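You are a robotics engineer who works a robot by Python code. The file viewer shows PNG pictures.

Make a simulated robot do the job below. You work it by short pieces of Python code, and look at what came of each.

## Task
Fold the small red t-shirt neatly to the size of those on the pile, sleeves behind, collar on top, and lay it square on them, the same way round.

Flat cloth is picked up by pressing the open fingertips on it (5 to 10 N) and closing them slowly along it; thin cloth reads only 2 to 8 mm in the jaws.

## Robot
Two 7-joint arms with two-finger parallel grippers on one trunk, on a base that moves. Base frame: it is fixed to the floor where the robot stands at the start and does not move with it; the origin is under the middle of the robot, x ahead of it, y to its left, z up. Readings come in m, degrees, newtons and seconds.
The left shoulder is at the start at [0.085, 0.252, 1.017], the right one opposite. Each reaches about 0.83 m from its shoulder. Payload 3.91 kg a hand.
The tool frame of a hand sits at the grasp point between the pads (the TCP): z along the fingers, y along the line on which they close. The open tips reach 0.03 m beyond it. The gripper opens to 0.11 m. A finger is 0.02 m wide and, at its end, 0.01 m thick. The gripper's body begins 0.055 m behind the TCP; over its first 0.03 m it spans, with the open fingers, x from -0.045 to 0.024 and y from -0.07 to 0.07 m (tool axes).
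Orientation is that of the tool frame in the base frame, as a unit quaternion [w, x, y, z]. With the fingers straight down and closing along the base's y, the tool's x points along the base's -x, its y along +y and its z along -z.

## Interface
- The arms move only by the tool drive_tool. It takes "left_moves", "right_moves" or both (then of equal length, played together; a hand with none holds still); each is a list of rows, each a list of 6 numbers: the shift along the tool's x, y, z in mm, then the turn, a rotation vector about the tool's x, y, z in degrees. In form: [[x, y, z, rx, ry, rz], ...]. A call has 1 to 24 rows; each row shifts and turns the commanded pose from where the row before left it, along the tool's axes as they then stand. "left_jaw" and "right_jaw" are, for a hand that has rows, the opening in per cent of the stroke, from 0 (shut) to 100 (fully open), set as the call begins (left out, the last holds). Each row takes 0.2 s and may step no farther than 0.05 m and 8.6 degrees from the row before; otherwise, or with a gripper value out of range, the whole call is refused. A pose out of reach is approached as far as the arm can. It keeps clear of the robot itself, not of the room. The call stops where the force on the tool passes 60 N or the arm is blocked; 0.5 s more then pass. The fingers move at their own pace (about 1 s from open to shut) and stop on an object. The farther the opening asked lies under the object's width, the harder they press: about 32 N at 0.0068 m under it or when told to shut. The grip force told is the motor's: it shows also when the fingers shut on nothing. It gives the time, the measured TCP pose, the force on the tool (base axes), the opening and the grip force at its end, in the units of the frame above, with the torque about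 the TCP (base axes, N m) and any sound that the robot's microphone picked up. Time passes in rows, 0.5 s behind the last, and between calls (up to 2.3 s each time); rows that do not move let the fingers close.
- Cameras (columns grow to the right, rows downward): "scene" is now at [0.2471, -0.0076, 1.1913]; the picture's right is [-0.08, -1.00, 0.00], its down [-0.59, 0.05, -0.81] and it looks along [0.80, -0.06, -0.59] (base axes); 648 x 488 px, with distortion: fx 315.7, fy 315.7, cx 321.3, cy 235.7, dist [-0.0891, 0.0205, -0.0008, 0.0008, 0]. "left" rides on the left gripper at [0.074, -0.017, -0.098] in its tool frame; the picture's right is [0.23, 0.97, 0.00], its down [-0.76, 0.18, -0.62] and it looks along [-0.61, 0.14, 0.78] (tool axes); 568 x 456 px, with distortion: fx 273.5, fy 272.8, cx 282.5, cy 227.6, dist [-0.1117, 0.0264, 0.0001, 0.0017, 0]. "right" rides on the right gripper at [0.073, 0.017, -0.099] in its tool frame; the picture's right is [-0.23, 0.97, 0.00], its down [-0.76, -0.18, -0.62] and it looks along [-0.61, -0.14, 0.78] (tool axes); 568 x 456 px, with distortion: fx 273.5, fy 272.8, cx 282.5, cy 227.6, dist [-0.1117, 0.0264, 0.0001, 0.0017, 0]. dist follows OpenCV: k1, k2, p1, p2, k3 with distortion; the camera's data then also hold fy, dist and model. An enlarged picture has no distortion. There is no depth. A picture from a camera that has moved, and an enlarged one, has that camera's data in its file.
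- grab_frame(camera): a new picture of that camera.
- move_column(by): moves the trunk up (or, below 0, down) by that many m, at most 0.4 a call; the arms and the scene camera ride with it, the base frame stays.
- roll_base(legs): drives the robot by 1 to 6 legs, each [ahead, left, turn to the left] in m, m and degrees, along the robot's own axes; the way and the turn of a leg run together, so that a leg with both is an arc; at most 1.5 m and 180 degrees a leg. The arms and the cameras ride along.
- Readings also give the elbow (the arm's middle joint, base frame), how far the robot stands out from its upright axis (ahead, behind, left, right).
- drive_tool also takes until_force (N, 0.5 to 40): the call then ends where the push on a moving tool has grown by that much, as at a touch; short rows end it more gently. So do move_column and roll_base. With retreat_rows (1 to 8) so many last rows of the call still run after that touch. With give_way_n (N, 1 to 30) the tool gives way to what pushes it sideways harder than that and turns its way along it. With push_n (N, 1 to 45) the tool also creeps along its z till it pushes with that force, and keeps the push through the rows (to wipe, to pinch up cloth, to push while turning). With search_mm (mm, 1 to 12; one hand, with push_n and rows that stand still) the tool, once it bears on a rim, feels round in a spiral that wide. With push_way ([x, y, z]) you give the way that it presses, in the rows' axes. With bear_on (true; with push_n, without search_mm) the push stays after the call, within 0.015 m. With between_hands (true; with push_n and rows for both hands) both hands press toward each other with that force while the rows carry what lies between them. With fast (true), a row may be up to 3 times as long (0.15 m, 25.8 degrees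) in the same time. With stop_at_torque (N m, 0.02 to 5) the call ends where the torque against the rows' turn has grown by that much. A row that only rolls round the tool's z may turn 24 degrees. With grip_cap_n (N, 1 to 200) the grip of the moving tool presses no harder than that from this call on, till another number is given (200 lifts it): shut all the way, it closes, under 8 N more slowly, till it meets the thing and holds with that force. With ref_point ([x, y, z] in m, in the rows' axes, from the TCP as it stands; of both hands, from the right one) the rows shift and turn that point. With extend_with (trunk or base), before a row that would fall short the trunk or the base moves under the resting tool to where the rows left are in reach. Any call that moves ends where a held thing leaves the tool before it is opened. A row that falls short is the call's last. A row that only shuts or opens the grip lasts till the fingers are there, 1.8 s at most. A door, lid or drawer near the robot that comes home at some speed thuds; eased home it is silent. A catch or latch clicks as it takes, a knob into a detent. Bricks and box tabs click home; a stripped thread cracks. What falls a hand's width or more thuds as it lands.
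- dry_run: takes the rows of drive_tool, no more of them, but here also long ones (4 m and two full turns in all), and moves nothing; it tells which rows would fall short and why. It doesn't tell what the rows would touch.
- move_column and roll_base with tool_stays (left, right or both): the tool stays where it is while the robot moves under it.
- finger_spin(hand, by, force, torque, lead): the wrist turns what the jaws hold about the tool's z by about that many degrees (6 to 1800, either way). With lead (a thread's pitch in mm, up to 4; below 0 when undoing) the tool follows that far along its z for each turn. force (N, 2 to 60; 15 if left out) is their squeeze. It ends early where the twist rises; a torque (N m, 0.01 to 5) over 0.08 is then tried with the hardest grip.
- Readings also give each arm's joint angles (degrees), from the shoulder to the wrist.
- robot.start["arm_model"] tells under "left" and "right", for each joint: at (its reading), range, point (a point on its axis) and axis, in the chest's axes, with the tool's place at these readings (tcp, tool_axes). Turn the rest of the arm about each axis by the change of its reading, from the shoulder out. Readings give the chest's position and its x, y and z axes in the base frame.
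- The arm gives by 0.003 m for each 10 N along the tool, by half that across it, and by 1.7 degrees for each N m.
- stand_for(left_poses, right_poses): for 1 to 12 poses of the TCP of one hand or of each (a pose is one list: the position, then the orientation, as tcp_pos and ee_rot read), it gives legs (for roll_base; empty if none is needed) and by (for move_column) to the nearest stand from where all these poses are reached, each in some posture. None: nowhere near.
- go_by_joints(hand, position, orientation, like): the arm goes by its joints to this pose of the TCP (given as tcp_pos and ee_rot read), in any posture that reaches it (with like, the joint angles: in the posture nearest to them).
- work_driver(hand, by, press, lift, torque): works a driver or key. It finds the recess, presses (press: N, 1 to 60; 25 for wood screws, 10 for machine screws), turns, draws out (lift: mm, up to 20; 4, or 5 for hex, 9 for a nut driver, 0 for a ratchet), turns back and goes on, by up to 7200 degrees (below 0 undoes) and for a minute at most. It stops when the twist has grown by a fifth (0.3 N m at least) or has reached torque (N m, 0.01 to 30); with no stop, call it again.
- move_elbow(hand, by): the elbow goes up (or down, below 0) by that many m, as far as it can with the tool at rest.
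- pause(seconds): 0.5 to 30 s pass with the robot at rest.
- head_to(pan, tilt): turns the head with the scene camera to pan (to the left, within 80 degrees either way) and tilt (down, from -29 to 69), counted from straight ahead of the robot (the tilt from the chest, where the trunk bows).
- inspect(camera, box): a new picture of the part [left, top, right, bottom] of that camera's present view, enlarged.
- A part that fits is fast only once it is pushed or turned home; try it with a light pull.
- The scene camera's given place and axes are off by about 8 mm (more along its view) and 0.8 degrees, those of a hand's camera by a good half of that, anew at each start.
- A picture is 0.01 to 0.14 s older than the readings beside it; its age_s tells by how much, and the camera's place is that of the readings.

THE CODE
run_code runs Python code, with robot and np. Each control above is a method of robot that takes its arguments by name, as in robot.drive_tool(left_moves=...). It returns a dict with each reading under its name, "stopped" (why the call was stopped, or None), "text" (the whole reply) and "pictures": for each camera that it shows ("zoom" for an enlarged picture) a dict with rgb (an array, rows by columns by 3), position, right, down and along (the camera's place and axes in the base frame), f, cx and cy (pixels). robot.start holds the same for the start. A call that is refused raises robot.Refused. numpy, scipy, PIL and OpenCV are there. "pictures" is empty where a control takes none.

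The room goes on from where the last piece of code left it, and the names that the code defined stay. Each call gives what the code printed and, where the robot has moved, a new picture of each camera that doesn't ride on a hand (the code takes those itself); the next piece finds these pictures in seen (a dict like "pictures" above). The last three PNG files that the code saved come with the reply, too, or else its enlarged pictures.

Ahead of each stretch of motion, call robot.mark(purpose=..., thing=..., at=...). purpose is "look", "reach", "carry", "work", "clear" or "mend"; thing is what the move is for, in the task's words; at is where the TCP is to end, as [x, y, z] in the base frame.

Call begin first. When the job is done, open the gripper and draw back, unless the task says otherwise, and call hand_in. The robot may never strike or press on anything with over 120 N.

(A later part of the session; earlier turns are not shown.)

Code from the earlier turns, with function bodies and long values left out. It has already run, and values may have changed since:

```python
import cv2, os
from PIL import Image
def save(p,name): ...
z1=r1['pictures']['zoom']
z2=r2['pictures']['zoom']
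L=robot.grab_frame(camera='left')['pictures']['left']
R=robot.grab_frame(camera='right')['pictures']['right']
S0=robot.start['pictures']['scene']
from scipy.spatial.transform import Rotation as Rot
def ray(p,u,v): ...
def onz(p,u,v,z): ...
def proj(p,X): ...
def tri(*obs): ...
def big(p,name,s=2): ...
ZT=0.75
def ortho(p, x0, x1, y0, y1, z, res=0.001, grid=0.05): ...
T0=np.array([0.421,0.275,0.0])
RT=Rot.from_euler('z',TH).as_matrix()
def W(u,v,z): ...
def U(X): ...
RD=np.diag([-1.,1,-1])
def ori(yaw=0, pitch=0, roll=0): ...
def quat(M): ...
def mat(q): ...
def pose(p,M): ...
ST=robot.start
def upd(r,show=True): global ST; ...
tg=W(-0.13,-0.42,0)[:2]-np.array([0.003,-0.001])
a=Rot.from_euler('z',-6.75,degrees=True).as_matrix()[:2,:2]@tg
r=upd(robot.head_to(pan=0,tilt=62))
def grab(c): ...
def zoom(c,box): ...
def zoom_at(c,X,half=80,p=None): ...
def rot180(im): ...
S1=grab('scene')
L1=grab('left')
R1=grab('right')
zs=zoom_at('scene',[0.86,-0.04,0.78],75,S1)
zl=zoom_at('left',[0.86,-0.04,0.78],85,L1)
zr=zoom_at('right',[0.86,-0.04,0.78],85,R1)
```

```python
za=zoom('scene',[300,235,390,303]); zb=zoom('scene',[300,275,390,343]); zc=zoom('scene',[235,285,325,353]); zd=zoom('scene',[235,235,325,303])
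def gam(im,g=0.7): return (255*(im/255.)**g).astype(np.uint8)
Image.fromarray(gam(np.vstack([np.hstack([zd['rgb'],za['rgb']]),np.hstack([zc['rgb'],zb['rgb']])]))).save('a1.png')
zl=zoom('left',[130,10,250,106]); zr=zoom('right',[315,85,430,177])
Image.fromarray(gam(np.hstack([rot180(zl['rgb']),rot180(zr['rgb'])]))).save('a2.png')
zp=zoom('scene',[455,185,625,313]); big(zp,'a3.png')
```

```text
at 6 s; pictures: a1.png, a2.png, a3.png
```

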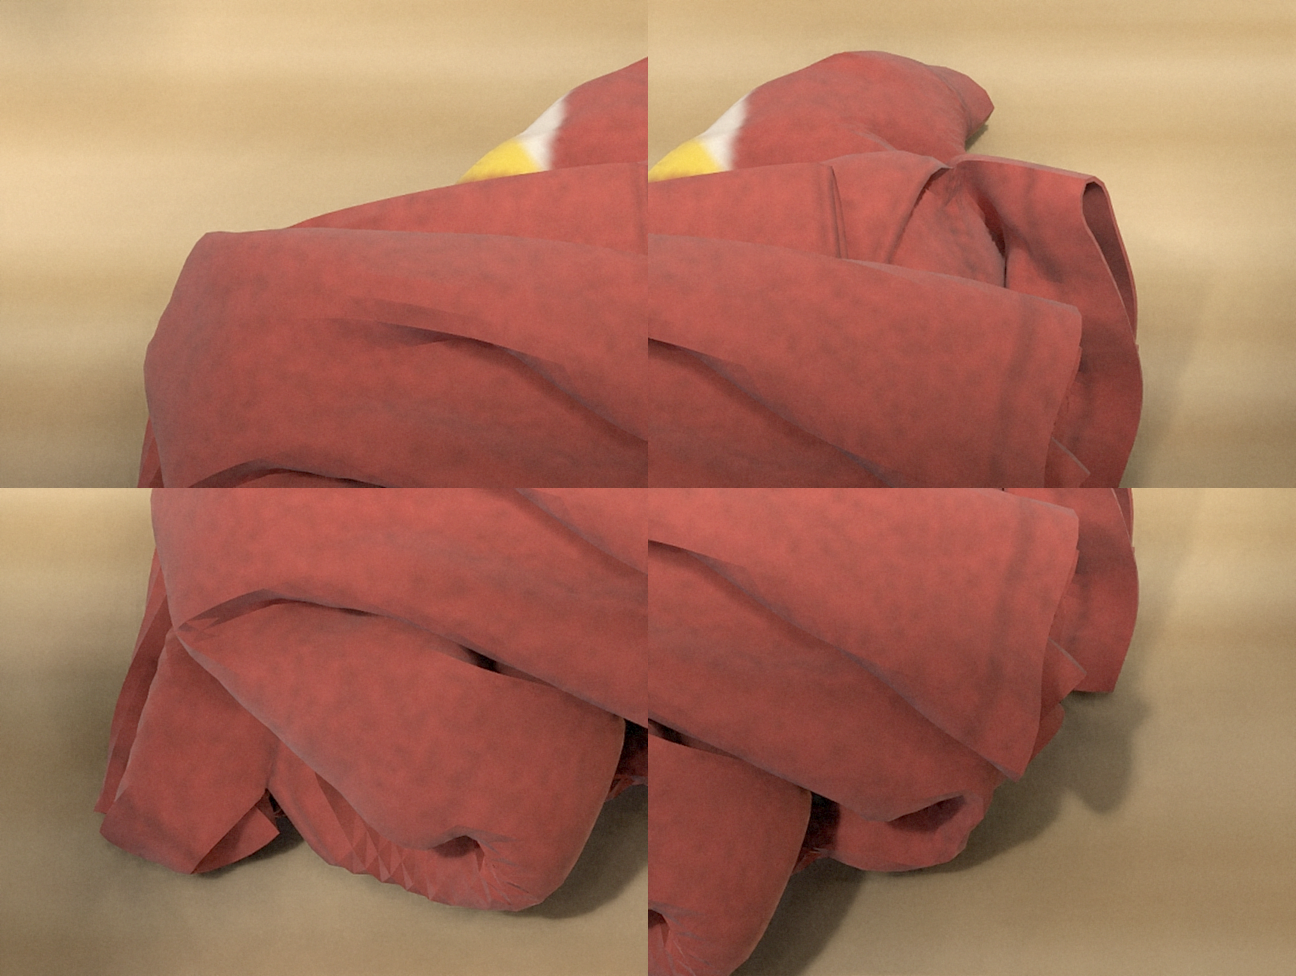

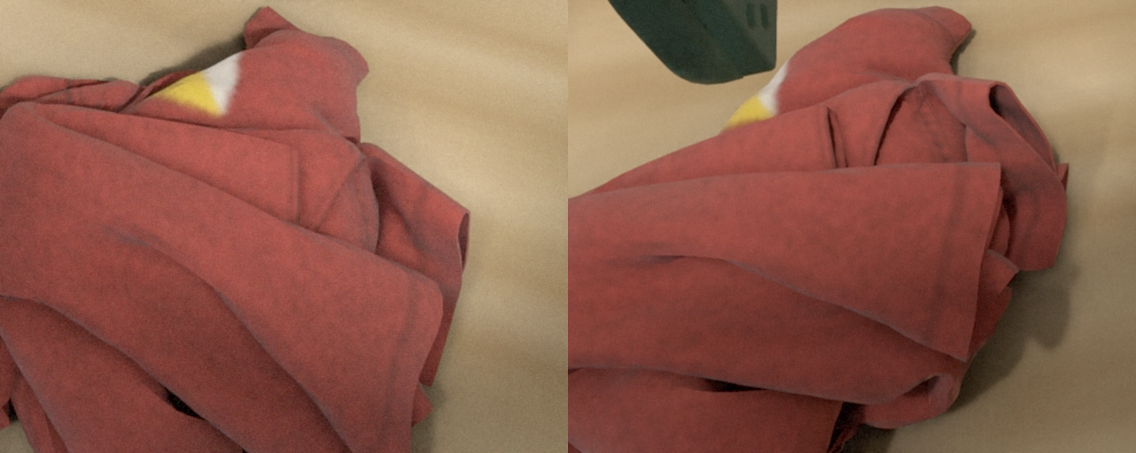

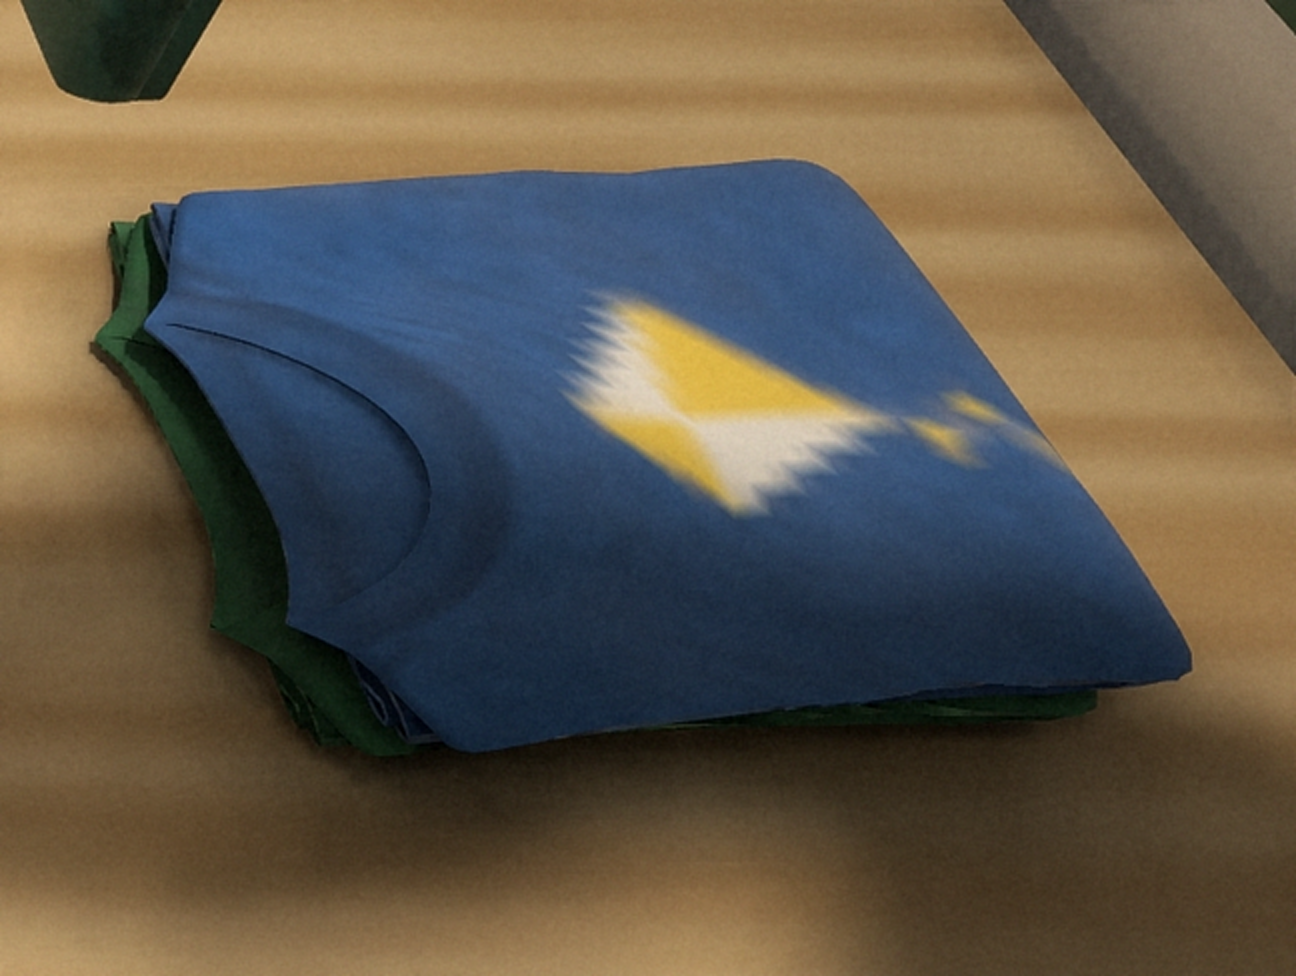

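```python
for n,a,b in [('collar near',(216,306),(287,624)),('collar far',(108,232),(145,322)),('kite near',(378,243),(742,517)),('fold near',(574,260),(1192,665)),('sh near',(305,327),(470,752)),('sh far',(103,188),(185,195)),('fold far',(350,145),(815,163)),('g near',(184,340),(211,626)),('g far',(85,262),(91,343))]:
    X,e=tri((z2,*a),(zp,b[0]/2,b[1]/2)); print(n,U(X),e)
print('table', U(tri((S0,474.5,146),(S1,577,161))[0]),U(tri((S0,148,186.5),(S1,162,164.5))[0]), U(onz(S1,58,447,ZT)),U(onz(S1,162,164.5,ZT)),U(onz(S1,577,161,ZT)))
def r180(p,u,v): H,Wd=p['rgb'].shape[:2]; return (p,Wd-1-u,H-1-v)
X,e=tri((zs,460,382.5),r180(zr,968-568,360));print('A',U(X),e,proj(z1,X))
X,e=tri((zs,484,260),r180(zr,1001-568,165),r180(zl,440,290));print('B',U(X),e,proj(z1,X))
X,e=tri((zs,492,202.5),r180(zr,1001-568,82),r180(zl,468,210));print('C',U(X),e,proj(z1,X))
X,e=tri((zs,502,342),r180(zr,1055-568,268),(z1,521,274));print('D',U(X),e,proj(z1,X))
X,e=tri((zs,372,196),r180(zr,829-568,108),r180(zl,295,147));print('E',U(X),e,proj(z1,X))
X,e=tri((zs,159,347),(z1,163,291));print('F',U(X),e)
X,e=tri((zs,205,440),(z1,232,396));print('G',U(X),e)
```

```text
collar near [ 0.3325 -0.7622  0.806 ] [0.0015, 0.0015]
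collar far [ 0.4402 -0.7589  0.8042] [0.0009, 0.0009]
kite near [ 0.3587 -0.8981  0.8137] [0.0019, 0.0019]
fold near [ 0.3101 -1.0029  0.809 ] [0.0008, 0.0008]
sh near [ 0.2916 -0.7929  0.8089] [0.0032, 0.0032]
sh far [ 0.4842 -0.7822  0.8128] [0.0014, 0.0014]
fold far [ 0.4885 -0.9855  0.8159] [0.0013, 0.0013]
g near [ 0.3505 -0.7614  0.7733] [0.0012, 0.0012]
g far [ 0.4531 -0.7563  0.7769] [0.0012, 0.0012]
table [ 0.6874 -1.1571  0.77  ] [ 0.7105 -0.0009  0.7649] [0.0573 0.0029 0.75  ] [0.7229 0.0032 0.75  ] [ 0.7101 -1.1857  0.75  ]
A [ 0.253  -0.4755  0.8201] [0.0082, 0.0082] [[496.8701 252.5649]]
B [ 0.3127 -0.4935  0.837 ] [0.0054, 0.0107, 0.0067] [[484.4524 153.6996]]
C [ 0.3387 -0.4993  0.8547] [0.0053, 0.0104, 0.0061] [[477.2444  96.8057]]
D [ 0.2927 -0.5076  0.7752] [0.0065, 0.0088, 0.0024] [[516.9685 271.6231]]
E [ 0.3458 -0.4337  0.8531] [0.0052, 0.0095, 0.0053] [[350.0561 112.6092]]
F [ 0.2688 -0.3193  0.8219] [0.0003, 0.0003]
G [ 0.2313 -0.3407  0.7844] [0.001, 0.001]
at 6 s; pictures: none, as the robot has not moved
```

```python
from scipy.optimize import least_squares
from scipy.spatial.transform import Slerp
AM=robot.start['arm_model']
def chest(st=None):
    st=st or ST
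    return np.array(st['chest position']), Rot.from_matrix(np.array(st['chest axes']).T).as_matrix()
def fk(h,q,ch=None,pts=False):
    m=AM[h]; Rm=np.eye(3); t=np.zeros(3); P=[]
    for i in range(7):
        a=np.array(m['axis'][i]);p=np.array(m['point'][i]); P.append(Rm@p+t)
        Ri=Rot.from_rotvec(a/np.linalg.norm(a)*np.radians(q[i]-m['at'][i])).as_matrix()
        t=t+Rm@(p-Ri@p); Rm=Rm@Ri
    c,Rc=ch or chest()
    X=c+Rc@(Rm@np.array(m['tcp'])+t); M=Rc@Rm@np.array(m['tool_axes']).T
    if pts: return X,M,np.array([c+Rc@p for p in P])
    return X,M
for h in ('left','right'):
    X,M=fk(h,ST[h+'_joint angles']); print(X,ST[h+'_tcp_pos'],np.degrees(Rot.from_matrix(M.T@mat(ST[h+'_ee_rot'])).magnitude()))
def ik(h,X,M,q0,ch=None,wq=0.0003,margin=4):
    rg=np.array(AM[h]['range']); q0=np.clip(np.array(q0,float),rg[:,0]+margin+0.01,rg[:,1]-margin-0.01)
    def f(q):
        x,m=fk(h,q,ch); return np.r_[(x-X)*10,Rot.from_matrix(m@M.T).as_rotvec()*2,wq*(q-q0)]
    s=least_squares(f,q0,bounds=(rg[:,0]+margin,rg[:,1]-margin),x_scale=50,max_nfev=40)
    e=f(s.x); return s.x,np.linalg.norm(e[:3])/10,np.degrees(np.linalg.norm(e[3:6])/2)
def cur(h): return np.array(ST[h+'_tcp_pos']),mat(ST[h+'_ee_rot'])
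def dense(wps,blend):
    # wps: list of (pos,M); corner-rounded dense path
    P=[];Q=[]
    for (p0,m0),(p1,m1) in zip(wps[:-1],wps[1:]):
        s=np.linspace(0,1,60,endpoint=False); sl=Slerp([0,1],Rot.from_matrix([m0,m1]))
        P+=list(p0+np.outer(s,p1-p0)); Q+=list(sl(s).as_quat())
    P.append(wps[-1][0]);Q.append(Rot.from_matrix(wps[-1][1]).as_quat())
    P=np.array(P);Q=np.array(Q)
    for i in range(1,len(Q)):
        if Q[i]@Q[i-1]<0: Q[i]*=-1
    if blend and len(wps)>2:
        k=int(blend*60)
        def sm(A):
            B=np.vstack([2*A[0]-A[k:0:-1],A,2*A[-1]-A[-2:-k-2:-1]]); w=np.ones(2*k+1)/(2*k+1)
            return np.stack([np.convolve(B[:,j],w,'valid') for j in range(A.shape[1])],1)
        P=sm(P);Q=sm(Q)
    return P,Rot.from_quat(Q)
def plan(left=None,right=None,v=0.04,w=7.5,blend=0.3,ease=True,start=None):
    D={}
    for h,wp in (('left',left),('right',right)):
        if wp is not None: D[h]=dense([(start or {}).get(h) or cur(h)]+[(np.array(p,float),m) for p,m in wp],blend)
    cost=None
    for h,(P,Rr) in D.items():
        c=np.maximum(np.linalg.norm(np.diff(P,axis=0),axis=1)/v,np.degrees((Rr[:-1].inv()*Rr[1:]).magnitude())/w)
        cost=c if cost is None else np.maximum(cost,c)
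    S=np.r_[0,np.cumsum(cost+1e-9)]; tot=S[-1]
    n=max(1,int(np.ceil(tot+(1.0 if ease and tot>1.5 else 0))))
    wt=np.ones(n)
    if ease and tot>1.5: wt[0]=wt[-1]=0.5
    s=np.r_[0,np.cumsum(wt)]/wt.sum()*tot; idx=np.interp(s,S,np.arange(len(S)))
    out={};poses={}
    for h,(P,Rr) in D.items():
        p=np.stack([np.interp(idx,np.arange(len(P)),P[:,j]) for j in range(3)],1); m=Slerp(np.arange(len(P)),Rr)(np.clip(idx,0,len(P)-1)).as_matrix()
        out[h+'_moves']=[[float(x) for x in np.r_[m[i].T@(p[i+1]-p[i])*1000,np.degrees(Rot.from_matrix(m[i].T@m[i+1]).as_rotvec())]] for i in range(n)]
        poses[h]=list(zip(p,m))
    plan.poses=poses
    return out
def dry(rows):
    n=len(next(iter(rows.values())))
    if n>24:
        new={}
        for h,ps in plan.poses.items():
            ii=np.round(np.linspace(0,n,25)).astype(int); p=[ps[i][0] for i in ii]; m=[ps[i][1] for i in ii]
            new[h+'_moves']=[[float(x) for x in np.r_[m[i].T@(p[i+1]-p[i])*1000,np.degrees(Rot.from_matrix(m[i].T@m[i+1]).as_rotvec())]] for i in range(24)]
        rows=new
    t=robot.dry_run(**rows)['text']; print(n,'rows:',t); return t
def run(rows,show=True,**kw):
    n=len(next(iter(rows.values()))); k=int(np.ceil(n/24)); b=np.round(np.linspace(0,n,k+1)).astype(int)
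    for i in range(k):
        r=robot.drive_tool(**{a:x[b[i]:b[i+1]] for a,x in rows.items()},**kw); upd(r,show and (i==k-1 or r['stopped'] is not None))
        if r['stopped']: break
    if show:
        ex=[l for l in r['text'].split('\n') if not l.startswith(('time_s','left_','right_','trunk','robot x','stands','chest','head'))]
        if ex: print(ex)
    return r
def simik(ch=None,q0=None,every=2):
    res={}
    for h,ps in plan.poses.items():
        q=(q0 or {}).get(h,ST[h+'_joint angles']); worst=(0,0)
        for p,m in ps[::every]+[ps[-1]]:
            q,e,a=ik(h,p,m,q,ch); worst=(max(worst[0],e),max(worst[1],a))
        print(h,'q',np.round(q),'worst',np.round(worst,3),'elbow',U(fk(h,q,ch,True)[2][3])); res[h]=q
    return res
for yaw in (80,-100):
    rows=plan(right=[(W(0.28,-0.48,0.95),ori(yaw)),(W(0.285,-0.465,0.85),ori(yaw))]); dry(rows); simik()
```

```text
[0.7881 0.0853 1.2498] [0.7883, 0.0855, 1.2496] 0.076300286373833
[ 0.7462 -0.24    1.2104] [0.7462, -0.2399, 1.2106] 0.05144201945653754
14 rows: every row is in reach
right q [ 125.   13. -125.  107.  -90.   56. -168.] worst [0.004 2.495] elbow [ 0.248  -0.719   1.2113]
17 rows: every row is in reach
right q [ 105.   21. -102.  105. -102.   78.    7.] worst [0.    0.001] elbow [ 0.2375 -0.7614  1.1122]
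at 6 s; pictures: scene
```

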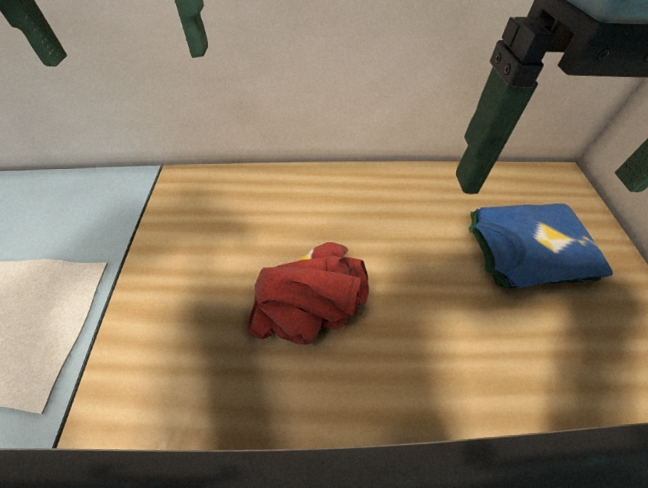

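```python
rows=plan(right=[(W(0.28,-0.47,0.93),ori(-105))],left=[(W(0.24,-0.12,1.08),ori(0,0,-55))]); dry(rows); simik()
robot.mark(purpose='reach',thing='small red t-shirt',at=list(W(0.28,-0.47,0.85)))
r=run(rows,right_jaw=65)
S2=grab('scene');L2=grab('left');R2=grab('right')
big(R2,'a1.png'); big(L2,'a2.png')
```

```text
15 rows: every row is in reach
left q [ 111.   89.  -83.  119.  -38.   68. -158.] worst [0.    0.002] elbow [-0.0386  0.1667  1.1675]
right q [113.  23. -97. 111. -93.  84.  13.] worst [0.    0.001] elbow [ 0.238  -0.7737  1.1562]
t=9.9 stopped=None
 left U=[ 0.2402 -0.1203  1.0807] F=[-0.1, -0.2, -0.1] w=0.1101 g=0.1 q=[99.8, 88.6, -71.1, 119.3, -38.9, 67.9, -157.4]
 right U=[ 0.2794 -0.4697  0.9295] F=[-0.1, -0.2, -0.1] w=0.0720 g=0.0 q=[116.6, 22.4, -101.1, 111.0, -91.4, 79.8, 13.1]
["left joints allow a turn about the tool's z of: [10.0, -330.0]", "right joints allow a turn about the tool's z of: [160.0, -180.0]"]
at 10 s; pictures: scene, a1.png, a2.png
```

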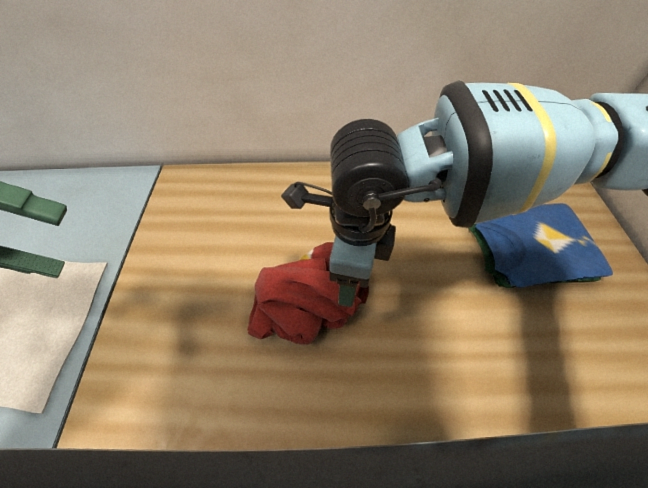

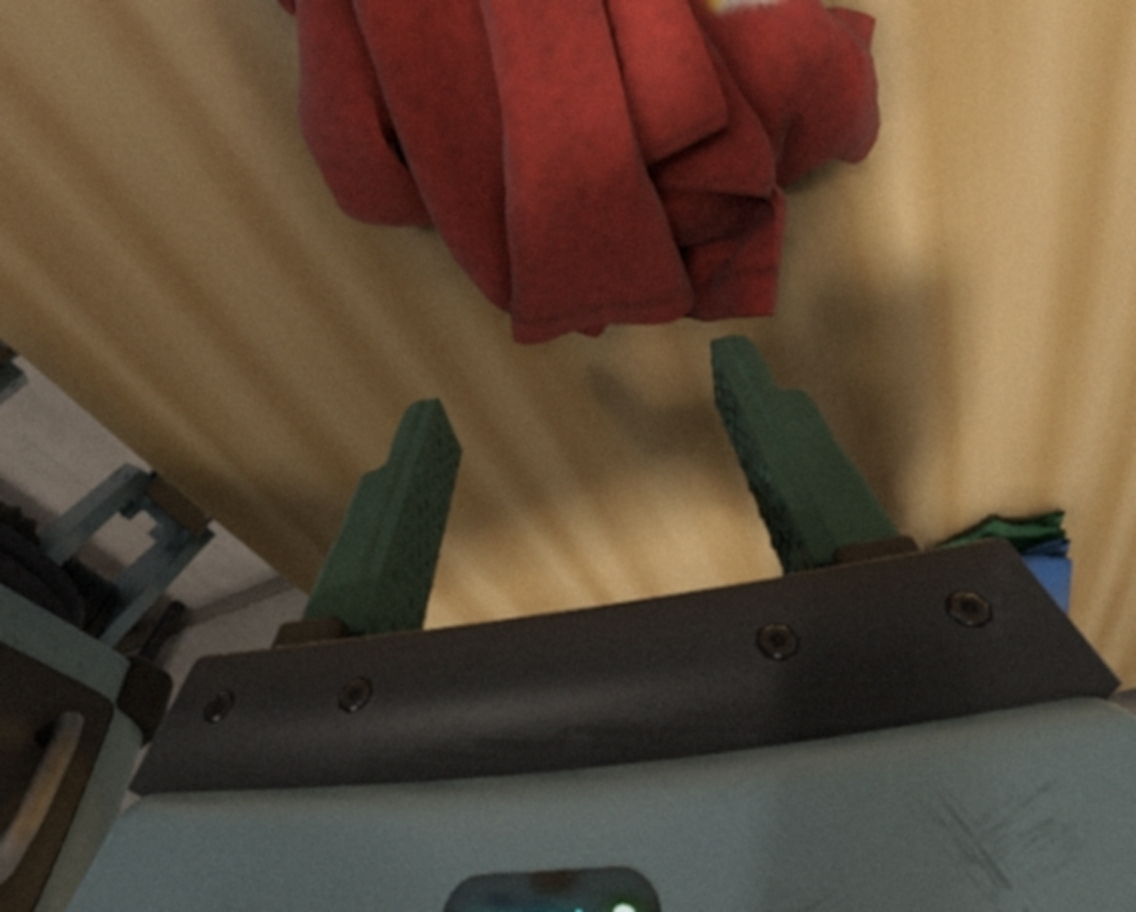

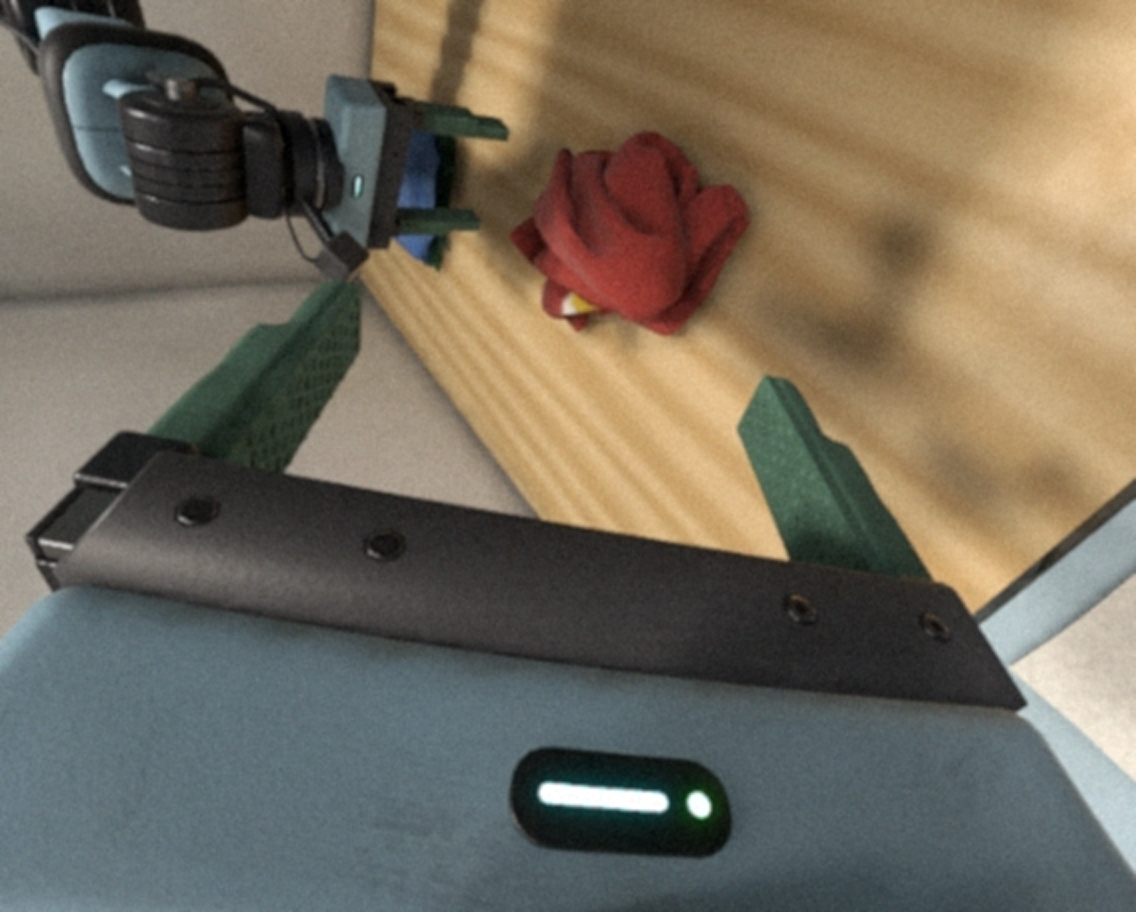

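```python
for n,a,b,c in [('A',(515,340),(460,382.5),(968-568,360)),('B',(693,308),(484,260),(1001-568,165)),('C',(775,316),(492,202.5),(1001-568,82))]:
    X,e=tri((R2,a[0]/2,a[1]/2),(zs,*b)); print(n,U(X),e)
    X,e=tri((R2,a[0]/2,a[1]/2),r180(zr,*c)); print(n,U(X),e)
def fingers(h,st=None):
    st=st or ST; p=np.array(st[h+'_tcp_pos']);M=mat(st[h+'_ee_rot']);w=st[h+'_gripper_width']/2
    return [np.array([p+M@np.array([x,s*y,0.03]) for x,y in ((-.01,w),(.01,w),(.01,w+.01),(-.01,w+.01))]) for s in (1,-1)]
def over(p,polys,s=2,col=(0,255,255)):
    im=cv2.resize(p['rgb'],None,fx=s,fy=s,interpolation=cv2.INTER_CUBIC)
    for P in polys:
        uv=(proj(p,P)+0.5)*s-0.5
        if len(uv)==1: cv2.circle(im,tuple(np.round(uv[0]).astype(int)),4,col,1)
        else: cv2.polylines(im,[np.round(uv).astype(np.int32)],True,col,1)
    return im
za=zoom('scene',[0,170,150,283]); zb=zoom('scene',[290,240,400,323])
Image.fromarray(np.hstack([over(za,fingers('left'),1),over(zb,fingers('right'),1)])).save('a1.png')
Image.fromarray(np.hstack([over(L2,fingers('left')+fingers('right'),1.5),over(R2,fingers('right'),1.5)])).save('a2.png')
```

```text
A [ 0.2469 -0.4819  0.8191] [0.004, 0.004]
A [ 0.2551 -0.4764  0.8421] [0.0005, 0.0005]
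B [ 0.317  -0.5009  0.8242] [0.0042, 0.0042]
B [ 0.3196 -0.4947  0.8461] [0.001, 0.001]
C [ 0.3409 -0.5052  0.8481] [0.0045, 0.0045]
C [ 0.343  -0.5004  0.8653] [0.002, 0.002]
at 10 s; pictures: a1.png, a2.png
```

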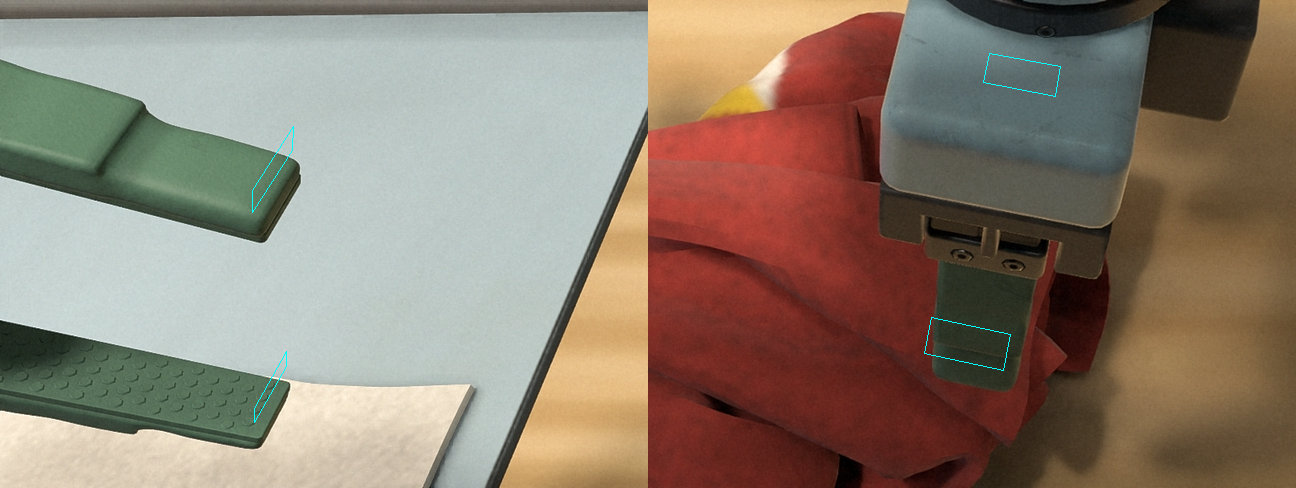

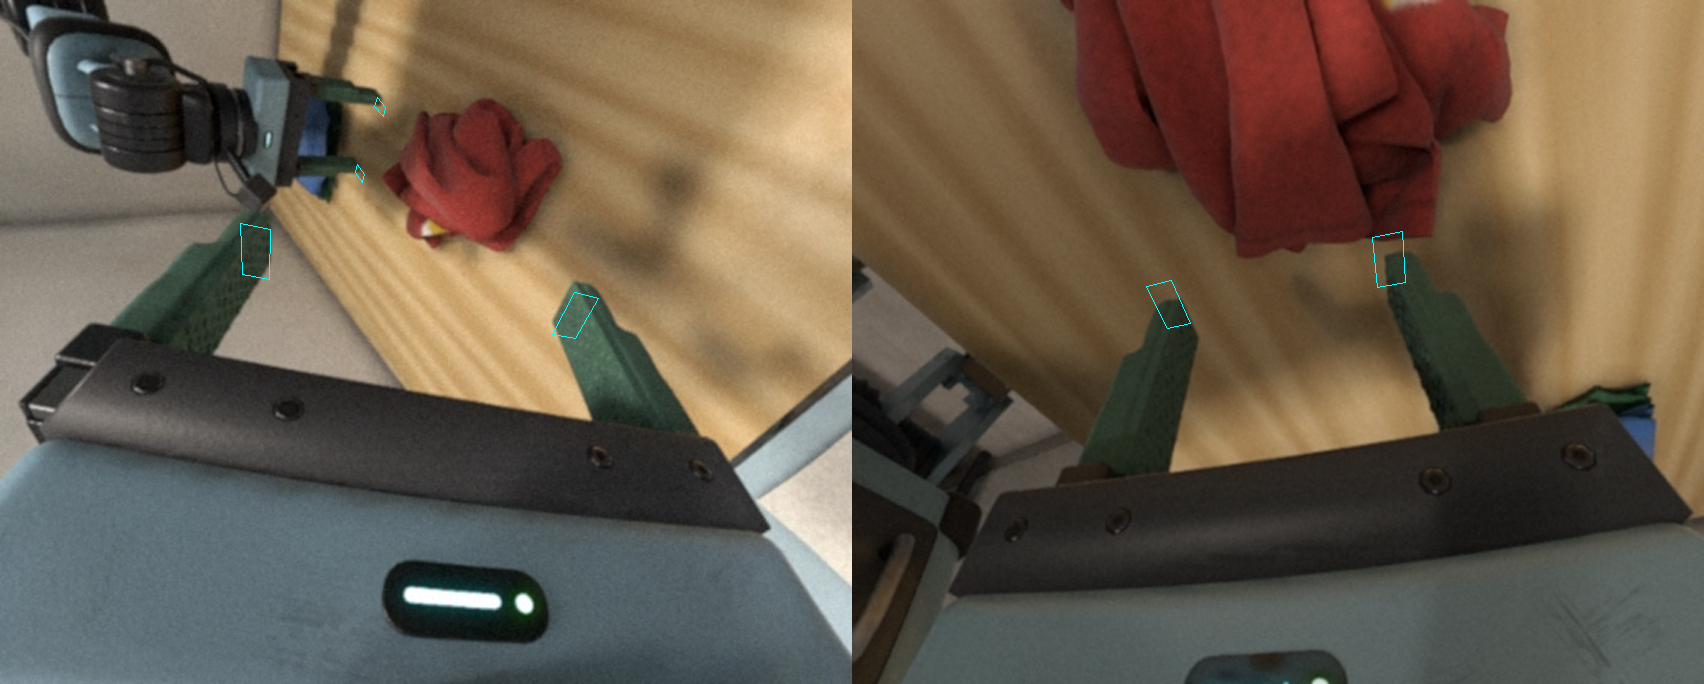

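```python
CAL={'scene':np.zeros(6),'left':np.zeros(6),'right':np.zeros(6)}
def cal(p,c,x=None):
    x=CAL[c] if x is None else x
    B=np.array([p['right'],p['down'],p['along']],float).T
    Bn=B@Rot.from_rotvec(x[3:]).as_matrix()
    q=dict(p); q['position']=np.array(p['position'])+B@x[:3]; q['right'],q['down'],q['along']=Bn.T; return q
ST2=ST; st0=robot.start
FX=0.0095
def fc(h,st,s,x,out=0):
    p=np.array(st[h+'_tcp_pos']);M=mat(st[h+'_ee_rot']);w=st[h+'_gripper_width']/2
    return p+M@np.array([x*FX,s*(w+out),0.03])
KN=[]  # (cam,pic,X,uv,sigma_m)
def addk(c,p,h,st,uv,out=0,sg=0.002):
    C=[fc(h,st,s,x,out) for s in (1,-1) for x in (1,-1)]
    P=proj(p,np.array(C)); uv=np.array(uv,float)
    # match the pair by its mean shift
    k=np.argmin([np.linalg.norm(P[2*i:2*i+2].mean(0)-uv.mean(0)) for i in range(2)])
    a=P[2*k:2*k+2]; o=[0,1] if (a[0]-a[1])@(uv[0]-uv[1])>0 else [1,0]
    for j in range(2): KN.append((c,p,C[2*k+o[j]],uv[j],sg))
addk('scene',za,'left',ST2,[(293,382),(260,449)]); addk('scene',za,'left',ST2,[(302,174),(264,243)])
addk('scene',zb,'right',ST2,[(931-648,376),(1016-648,393)],0.008)
addk('scene',S0,'right',st0,[(481,401),(499,397)],0.008,0.004)
h2=lambda L:[(u/2-.25,v/2-.25) for u,v in L]
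addk('left',L,'left',st0,h2([(361,287),(361,349)]),sg=0.0007); addk('left',L,'left',st0,h2([(768,376),(739,430)]),sg=0.0007)
addk('right',R,'right',st0,h2([(784,328),(785,388)]),sg=0.0007); addk('right',R2,'right',ST2,h2([(438,398),(462,452)]),sg=0.0007); addk('right',R2,'right',ST2,h2([(711,341),(714,398)]),sg=0.001)
addk('left',L2,'right',ST2,h2([(508,138),(503,122)]),sg=0.004)
def f180(p,u,v): H,Wd=p['rgb'].shape[:2]; return (Wd-1-u,H-1-v)
TR=[ # (table-height flag, obs)
 (0,[('right',R2,(257.3,169.8)),('scene',zs,(460,382.5)),('right',zr,f180(zr,400,360))]),
 (0,[('right',R2,(346.3,153.8)),('scene',zs,(484,260)),('right',zr,f180(zr,433,165)),('left',zl,f180(zl,440,290))]),
 (0,[('scene',zs,(502,342)),('right',zr,f180(zr,487,268)),('scene',z1,(521,274))]),
 (0,[('scene',zs,(372,196)),('right',zr,f180(zr,261,108)),('left',zl,f180(zl,295,147)),('right',R2,(363,62))]),
 (0,[('scene',zs,(159,347)),('scene',z1,(163,291))]),
 (0,[('scene',zs,(205,440)),('scene',z1,(232,396))]),
 (0,[('scene',z2,(216,306)),('scene',zp,(143.5,312))]),
 (0,[('scene',z2,(108,232)),('scene',zp,(72.5,161))]),
 (0,[('scene',z2,(574,260)),('scene',zp,(596,332.5)),('right',R1,(109,191))]),
 (0,[('scene',z2,(184,340)),('scene',zp,(105.5,313))]),
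 (0,[('scene',z2,(85,262)),('scene',zp,(45.5,171.5))]),
 (1,[('scene',S0,(96,438)),('left',L,(366.5,83))]),
 (1,[('scene',S1,(162,164.5)),('left',L1,(341,240))]),
 (1,[('scene',z2,(336,86)),('scene',S1,(577,161))]),
 (0,[('scene',S0,(120.5,250)),('scene',S1,(107,262.5)),('left',L1,(404,146))]),
 (0,[('scene',S0,(81,366)),('scene',S1,(42,413)),('left',L,(380,159))]),
]
def calib():
    def res(x):
        C={'scene':x[0:6],'left':x[6:12],'right':x[12:18]}; r=[]
        for c,sg in (('scene',1),('left',.6),('right',.6)): r+=list(C[c][:3]/(0.006*sg))+list(C[c][3:]/(np.radians(0.8)*sg))
        for c,p,X,uv,sg in KN:
            o,d=ray(cal(p,c,C[c]),*uv); r+=list(np.cross(d,X-o)/sg)
        for fl,obs in TR:
            ob=[(cal(p,c,C[c]),*uv) for c,p,uv in obs]; X,_=tri(*ob)
            for o_ in ob:
                o,d=ray(*o_); r+=list(np.cross(d,X-o)/0.003)
            if fl: r.append((X[2]-x[18])/0.006)
        return np.array(r)
    s=least_squares(res,np.r_[np.zeros(18),0.755],loss='soft_l1',x_scale=0.01); x=s.x
    for i,c in enumerate(('scene','left','right')): CAL[c]=x[6*i:6*i+6]; print(c,CAL[c][:3],np.degrees(CAL[c][3:]))
    print('zt',x[18],'cost',s.cost)
    for fl,obs in TR:
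        X,e=tri(*[(cal(p,c),*uv) for c,p,uv in obs]); print(U(X),e)
calib()
```

```text
scene [-0.004  -0.0059  0.0026] [0.1472 0.0991 0.426 ]
left [-0.0004  0.0037  0.0005] [-0.4459  0.1621 -0.6425]
right [-0.0034 -0.0057 -0.0003] [0.1779 0.0177 0.0418]
zt 0.778967405065222 cost 21.293525540912988
[ 0.2511 -0.4748  0.8258] [0.0006, 0.0012, 0.0008]
[ 0.3188 -0.4941  0.8298] [0.0003, 0.0008, 0.0009, 0.0005]
[ 0.2903 -0.5051  0.7842] [0.0001, 0.0007, 0.0006]
[ 0.3495 -0.4338  0.8505] [0.0017, 0.0012, 0.0023, 0.0031]
[ 0.2747 -0.3174  0.8287] [0.0008, 0.0008]
[ 0.2376 -0.3383  0.791 ] [0.0001, 0.0001]
[ 0.3347 -0.7571  0.8117] [0.0, 0.0]
[ 0.441  -0.7541  0.8109] [0.0005, 0.0005]
[ 0.3079 -0.9899  0.8165] [0.0017, 0.002, 0.0021]
[ 0.3526 -0.7563  0.7794] [0.0002, 0.0002]
[ 0.4539 -0.7515  0.7839] [0.0001, 0.0001]
[-0.0001 -0.009   0.7767] [0.0, 0.0]
[ 0.7009 -0.0157  0.7816] [0.0005, 0.0005]
[ 0.681  -1.1469  0.7786] [0.0008, 0.0008]
[0.4051 0.0254 0.778 ] [0.0015, 0.0036, 0.0026]
[0.1142 0.0324 0.7826] [0.0013, 0.0008, 0.0016]
at 10 s; pictures: none, as the robot has not moved
```

```python
ZT=0.775
_grab=grab;_zoom=zoom
def grab(c): return cal(robot.grab_frame(camera=c)['pictures'][c],c)
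def zoom(c,box): return cal(robot.inspect(camera=c,box=[int(b) for b in box])['pictures']['zoom'],c)
Z6=[0.]*6
robot.mark(purpose='reach',thing='small red t-shirt',at=list(W(0.277,-0.466,0.838)))
rows=plan(right=[(W(0.277,-0.466,0.838),ori(-105))],v=0.02)
r=run(rows,until_force=6)
r=upd(robot.drive_tool(right_moves=[Z6]*5,right_jaw=0))
R3=grab('right'); big(R3,'a1.png',1.5)
```

```text
t=14.2 stopped=None
 left U=[ 0.2402 -0.1203  1.0808] F=[-0.1, -0.2, -0.1] w=0.1101 g=0.1 q=[99.9, 88.7, -71.0, 119.4, -38.9, 68.0, -157.3]
 right U=[ 0.2769 -0.4656  0.8386] F=[0.0, -0.2, 0.4] w=0.0710 g=0.1 q=[108.4, 20.0, -107.6, 106.2, -100.6, 72.6, 13.5]
["right joints allow a turn about the tool's z of: [160.0, -180.0]"]
t=16.9 stopped=None
 left U=[ 0.2402 -0.1203  1.0808] F=[-0.1, -0.2, -0.3] w=0.1101 g=0.1 q=[99.9, 88.6, -71.0, 119.4, -38.9, 68.0, -157.3]
 right U=[ 0.2769 -0.4656  0.8387] F=[-0.3, -0.3, 0.1] w=0.0080 g=19.7 q=[108.4, 20.0, -107.6, 106.3, -100.6, 72.7, 13.6]
at 17 s; pictures: scene, a1.png
```

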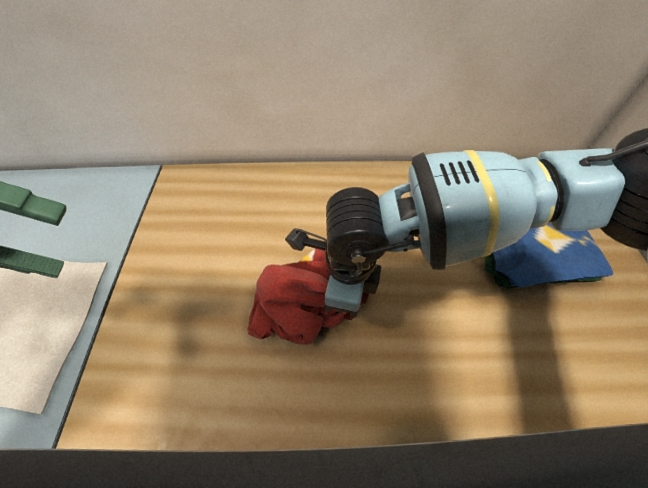

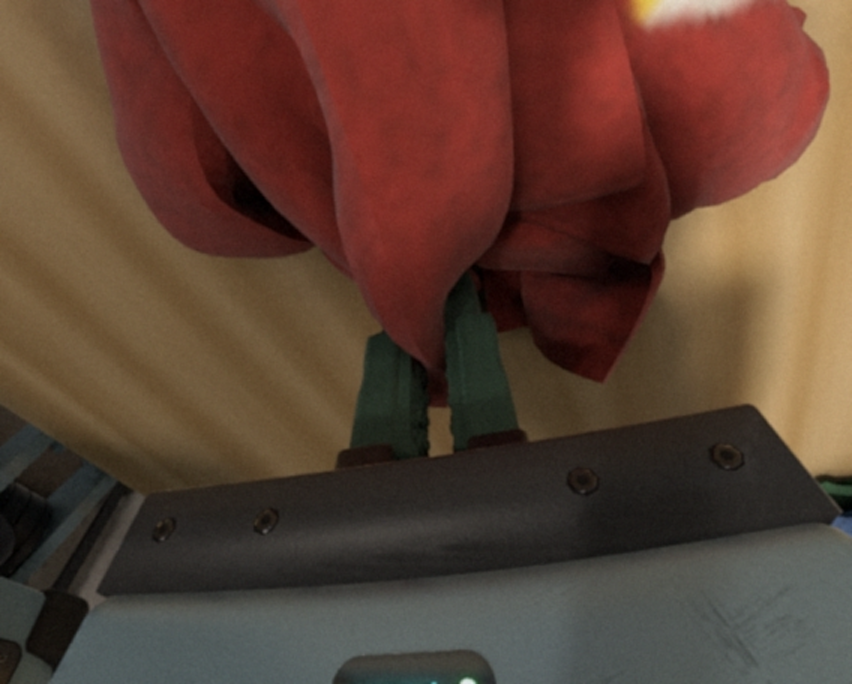

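```python
def dirori(az,el,spin):
    # fingers lean by el from straight down toward azimuth az (0 ahead, 90 left); spin = yaw before leaning
    ax=np.array([np.sin(np.radians(az)),-np.cos(np.radians(az)),0])
    return RT@Rot.from_rotvec(ax*np.radians(el)).as_matrix()@Rot.from_euler('z',spin,degrees=True).as_matrix()@RD
print(U(T0+dirori(0,60,0)[:,2]),U(T0+dirori(90,60,0)[:,2]))
for az,el,sp in ((0,0,-105),(45,30,-105),(45,50,-105),(45,50,-45),(30,60,-60),(30,60,0)):
    print(az,el,sp)
    rows=plan(right=[(W(0.30,-0.44,1.05),ori(-105)),(W(0.36,-0.46,1.38),dirori(az,el,sp))]); dry(rows); simik()
```

```text
[ 0.866  0.    -0.5  ] [ 0.     0.866 -0.5  ]
0 0 -105
15 rows: right hand would fall short: row 15 (row 15: the arm would meet the robot's body; short by 0.02 m and 0.0 degrees; the last pose is in reach with the trunk moved by 0.05 m; with extend_with the robot looks for a place from which the rows are in reach)
right q [ 166.   -2. -117.   41.  -36.  111.  -34.] worst [0.006 2.641] elbow [ 0.136  -0.6317  1.418 ]
45 30 -105
15 rows: every row is in reach
right q [149.  18. -73.  73. -72.  96. -10.] worst [0.    0.001] elbow [ 0.1799 -0.7481  1.3608]
45 50 -105
15 rows: every row is in reach
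right q [144.  29. -69.  92. -82.  77.  -2.] worst [0.    0.001] elbow [ 0.1781 -0.8058  1.3287]
45 50 -45
17 rows: every row is in reach
right q [143.  28. -67.  92. -84.  79. -62.] worst [0.    0.002] elbow [ 0.1833 -0.803   1.3228]
30 60 -60
16 rows: right hand would fall short: row 14 (row 14: the arm would meet the robot's body; short by 0.021 m and 5.0 degrees; another posture of the arm reaches the last pose; with extend_with the robot looks for a place from which the rows are in reach)
right q [147.  31. -73. 103. -98.  74. -39.] worst [0.    0.001] elbow [ 0.1671 -0.8143  1.338 ]
30 60 0
21 rows: right hand would fall short: row 16, 17, 18, 19, 20, 21 (row 16: the arm would meet the robot's body; short by 0.019 m and 7.0 degrees; another posture of the arm reaches the last pose; with extend_with the robot looks for a place from which the rows are in reach)
right q [148.  31. -75. 103. -98.  73. -99.] worst [0.    0.002] elbow [ 0.164  -0.8153  1.3415]
at 17 s; pictures: scene
```

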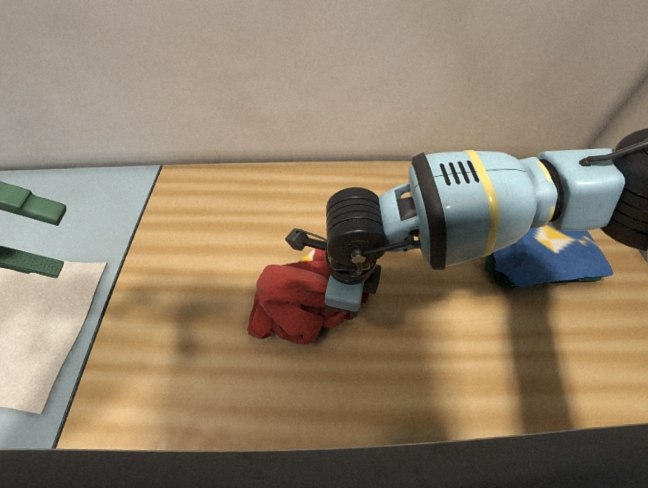

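```python
rows=plan(right=[(W(0.31,-0.43,1.05),ori(-105)),(W(0.39,-0.46,1.38),dirori(45,42,-75))],v=0.03); t=dry(rows)
if 'every row' in t:
    robot.mark(purpose='work',thing='small red t-shirt',at=list(W(0.39,-0.46,1.38)))
    r=run(rows)
    r=upd(robot.head_to(pan=0,tilt=38),False)
    S3=grab('scene');L3=grab('left');R3=grab('right')
    big(S3,'a1.png'); big(L3,'a2.png',1.5); big(R3,'a3.png',1.5)
```

```text
20 rows: every row is in reach
t=21.5 stopped=None
 left U=[ 0.2394 -0.1203  1.0807] F=[-0.1, 0.0, -0.2] w=0.1101 g=0.0 q=[99.8, 88.8, -71.1, 119.5, -38.9, 67.9, -157.5]
 right U=[ 0.3888 -0.4586  1.3809] F=[1.0, -0.9, -1.9] w=0.0080 g=18.9 q=[143.8, 21.9, -68.2, 78.7, -81.0, 86.3, -39.5]
["right joints allow a turn about the tool's z of: [220.0, -130.0]"]
at 24 s; pictures: scene, a1.png, a2.png, a3.png
```

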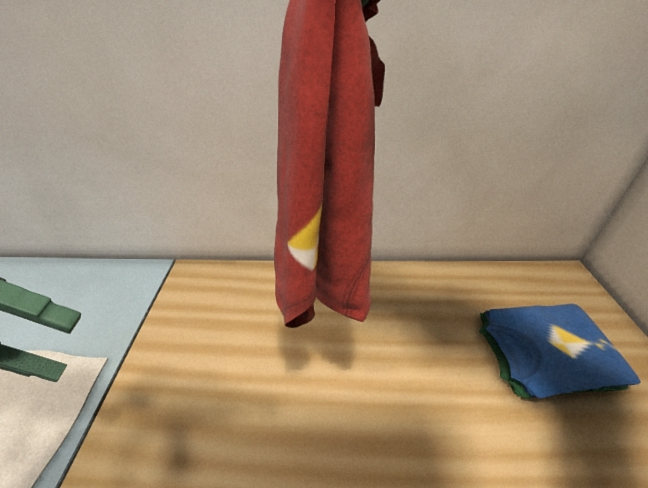

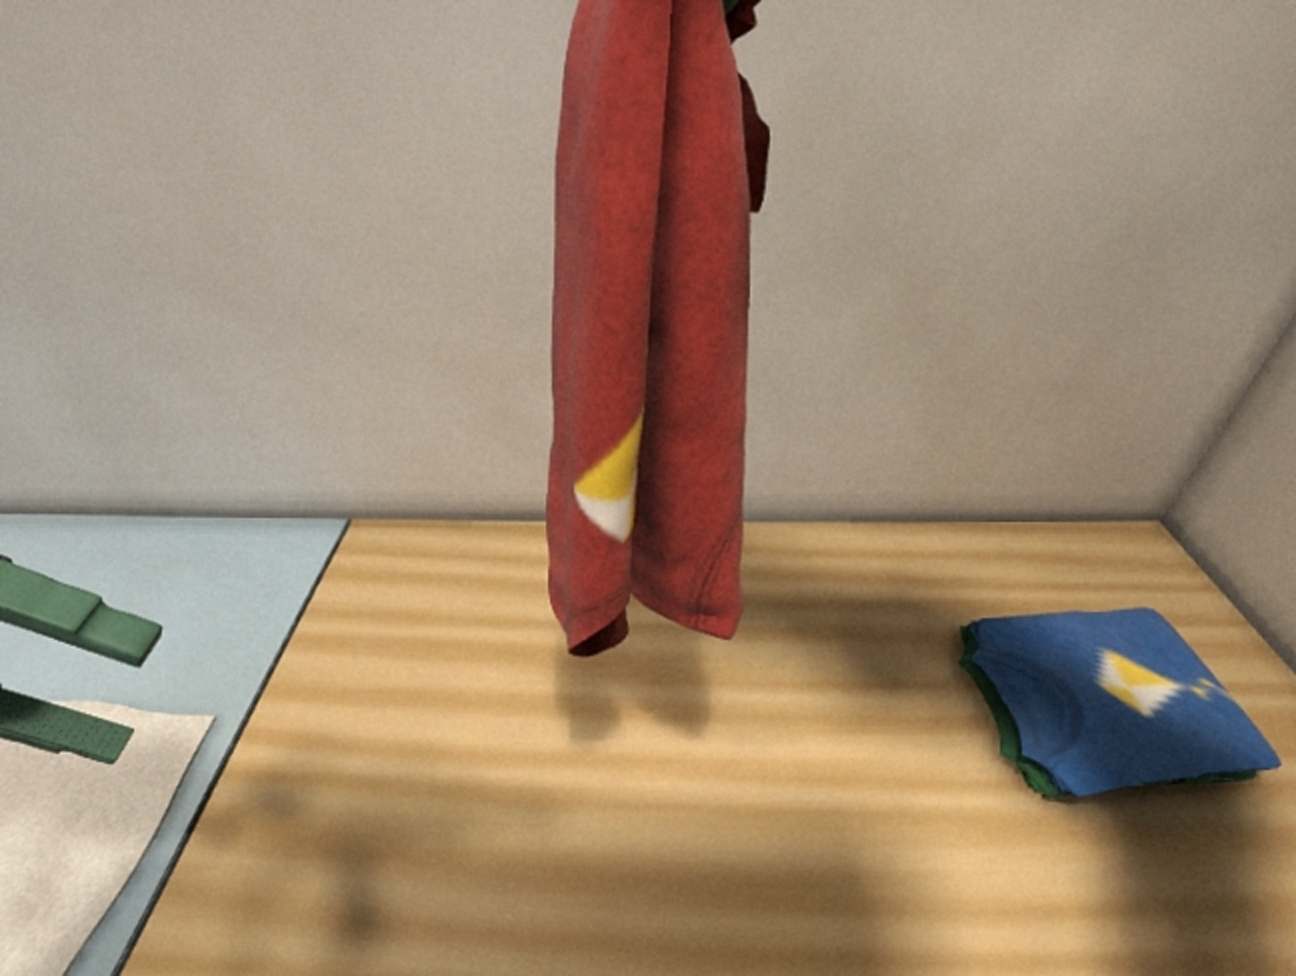

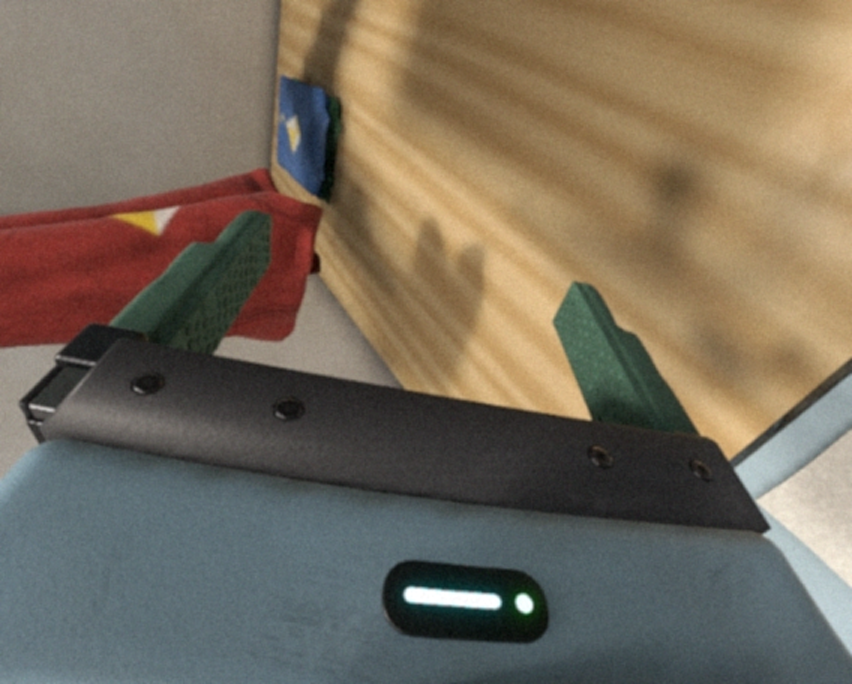

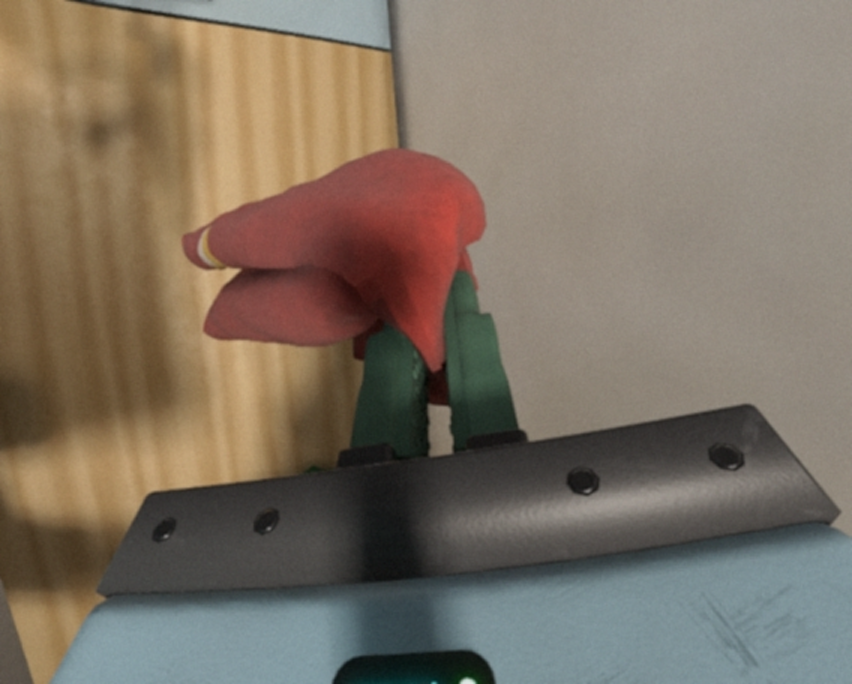

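```python
ST3=ST
zA=zoom('scene',[240,215,410,343]); zB=zoom('scene',[250,0,420,128]); zC=zoom('left',[100,100,260,240])
Image.fromarray(gam(cv2.resize(zA['rgb'],None,fx=2,fy=2,interpolation=cv2.INTER_CUBIC))).save('a1.png')
Image.fromarray(gam(cv2.resize(zB['rgb'],None,fx=2,fy=2,interpolation=cv2.INTER_CUBIC))).save('a2.png')
Image.fromarray(gam(cv2.resize(zC['rgb'],None,fx=2,fy=2,interpolation=cv2.INTER_CUBIC))).save('a3.png')
```

```text
at 25 s; pictures: a1.png, a2.png, a3.png
```

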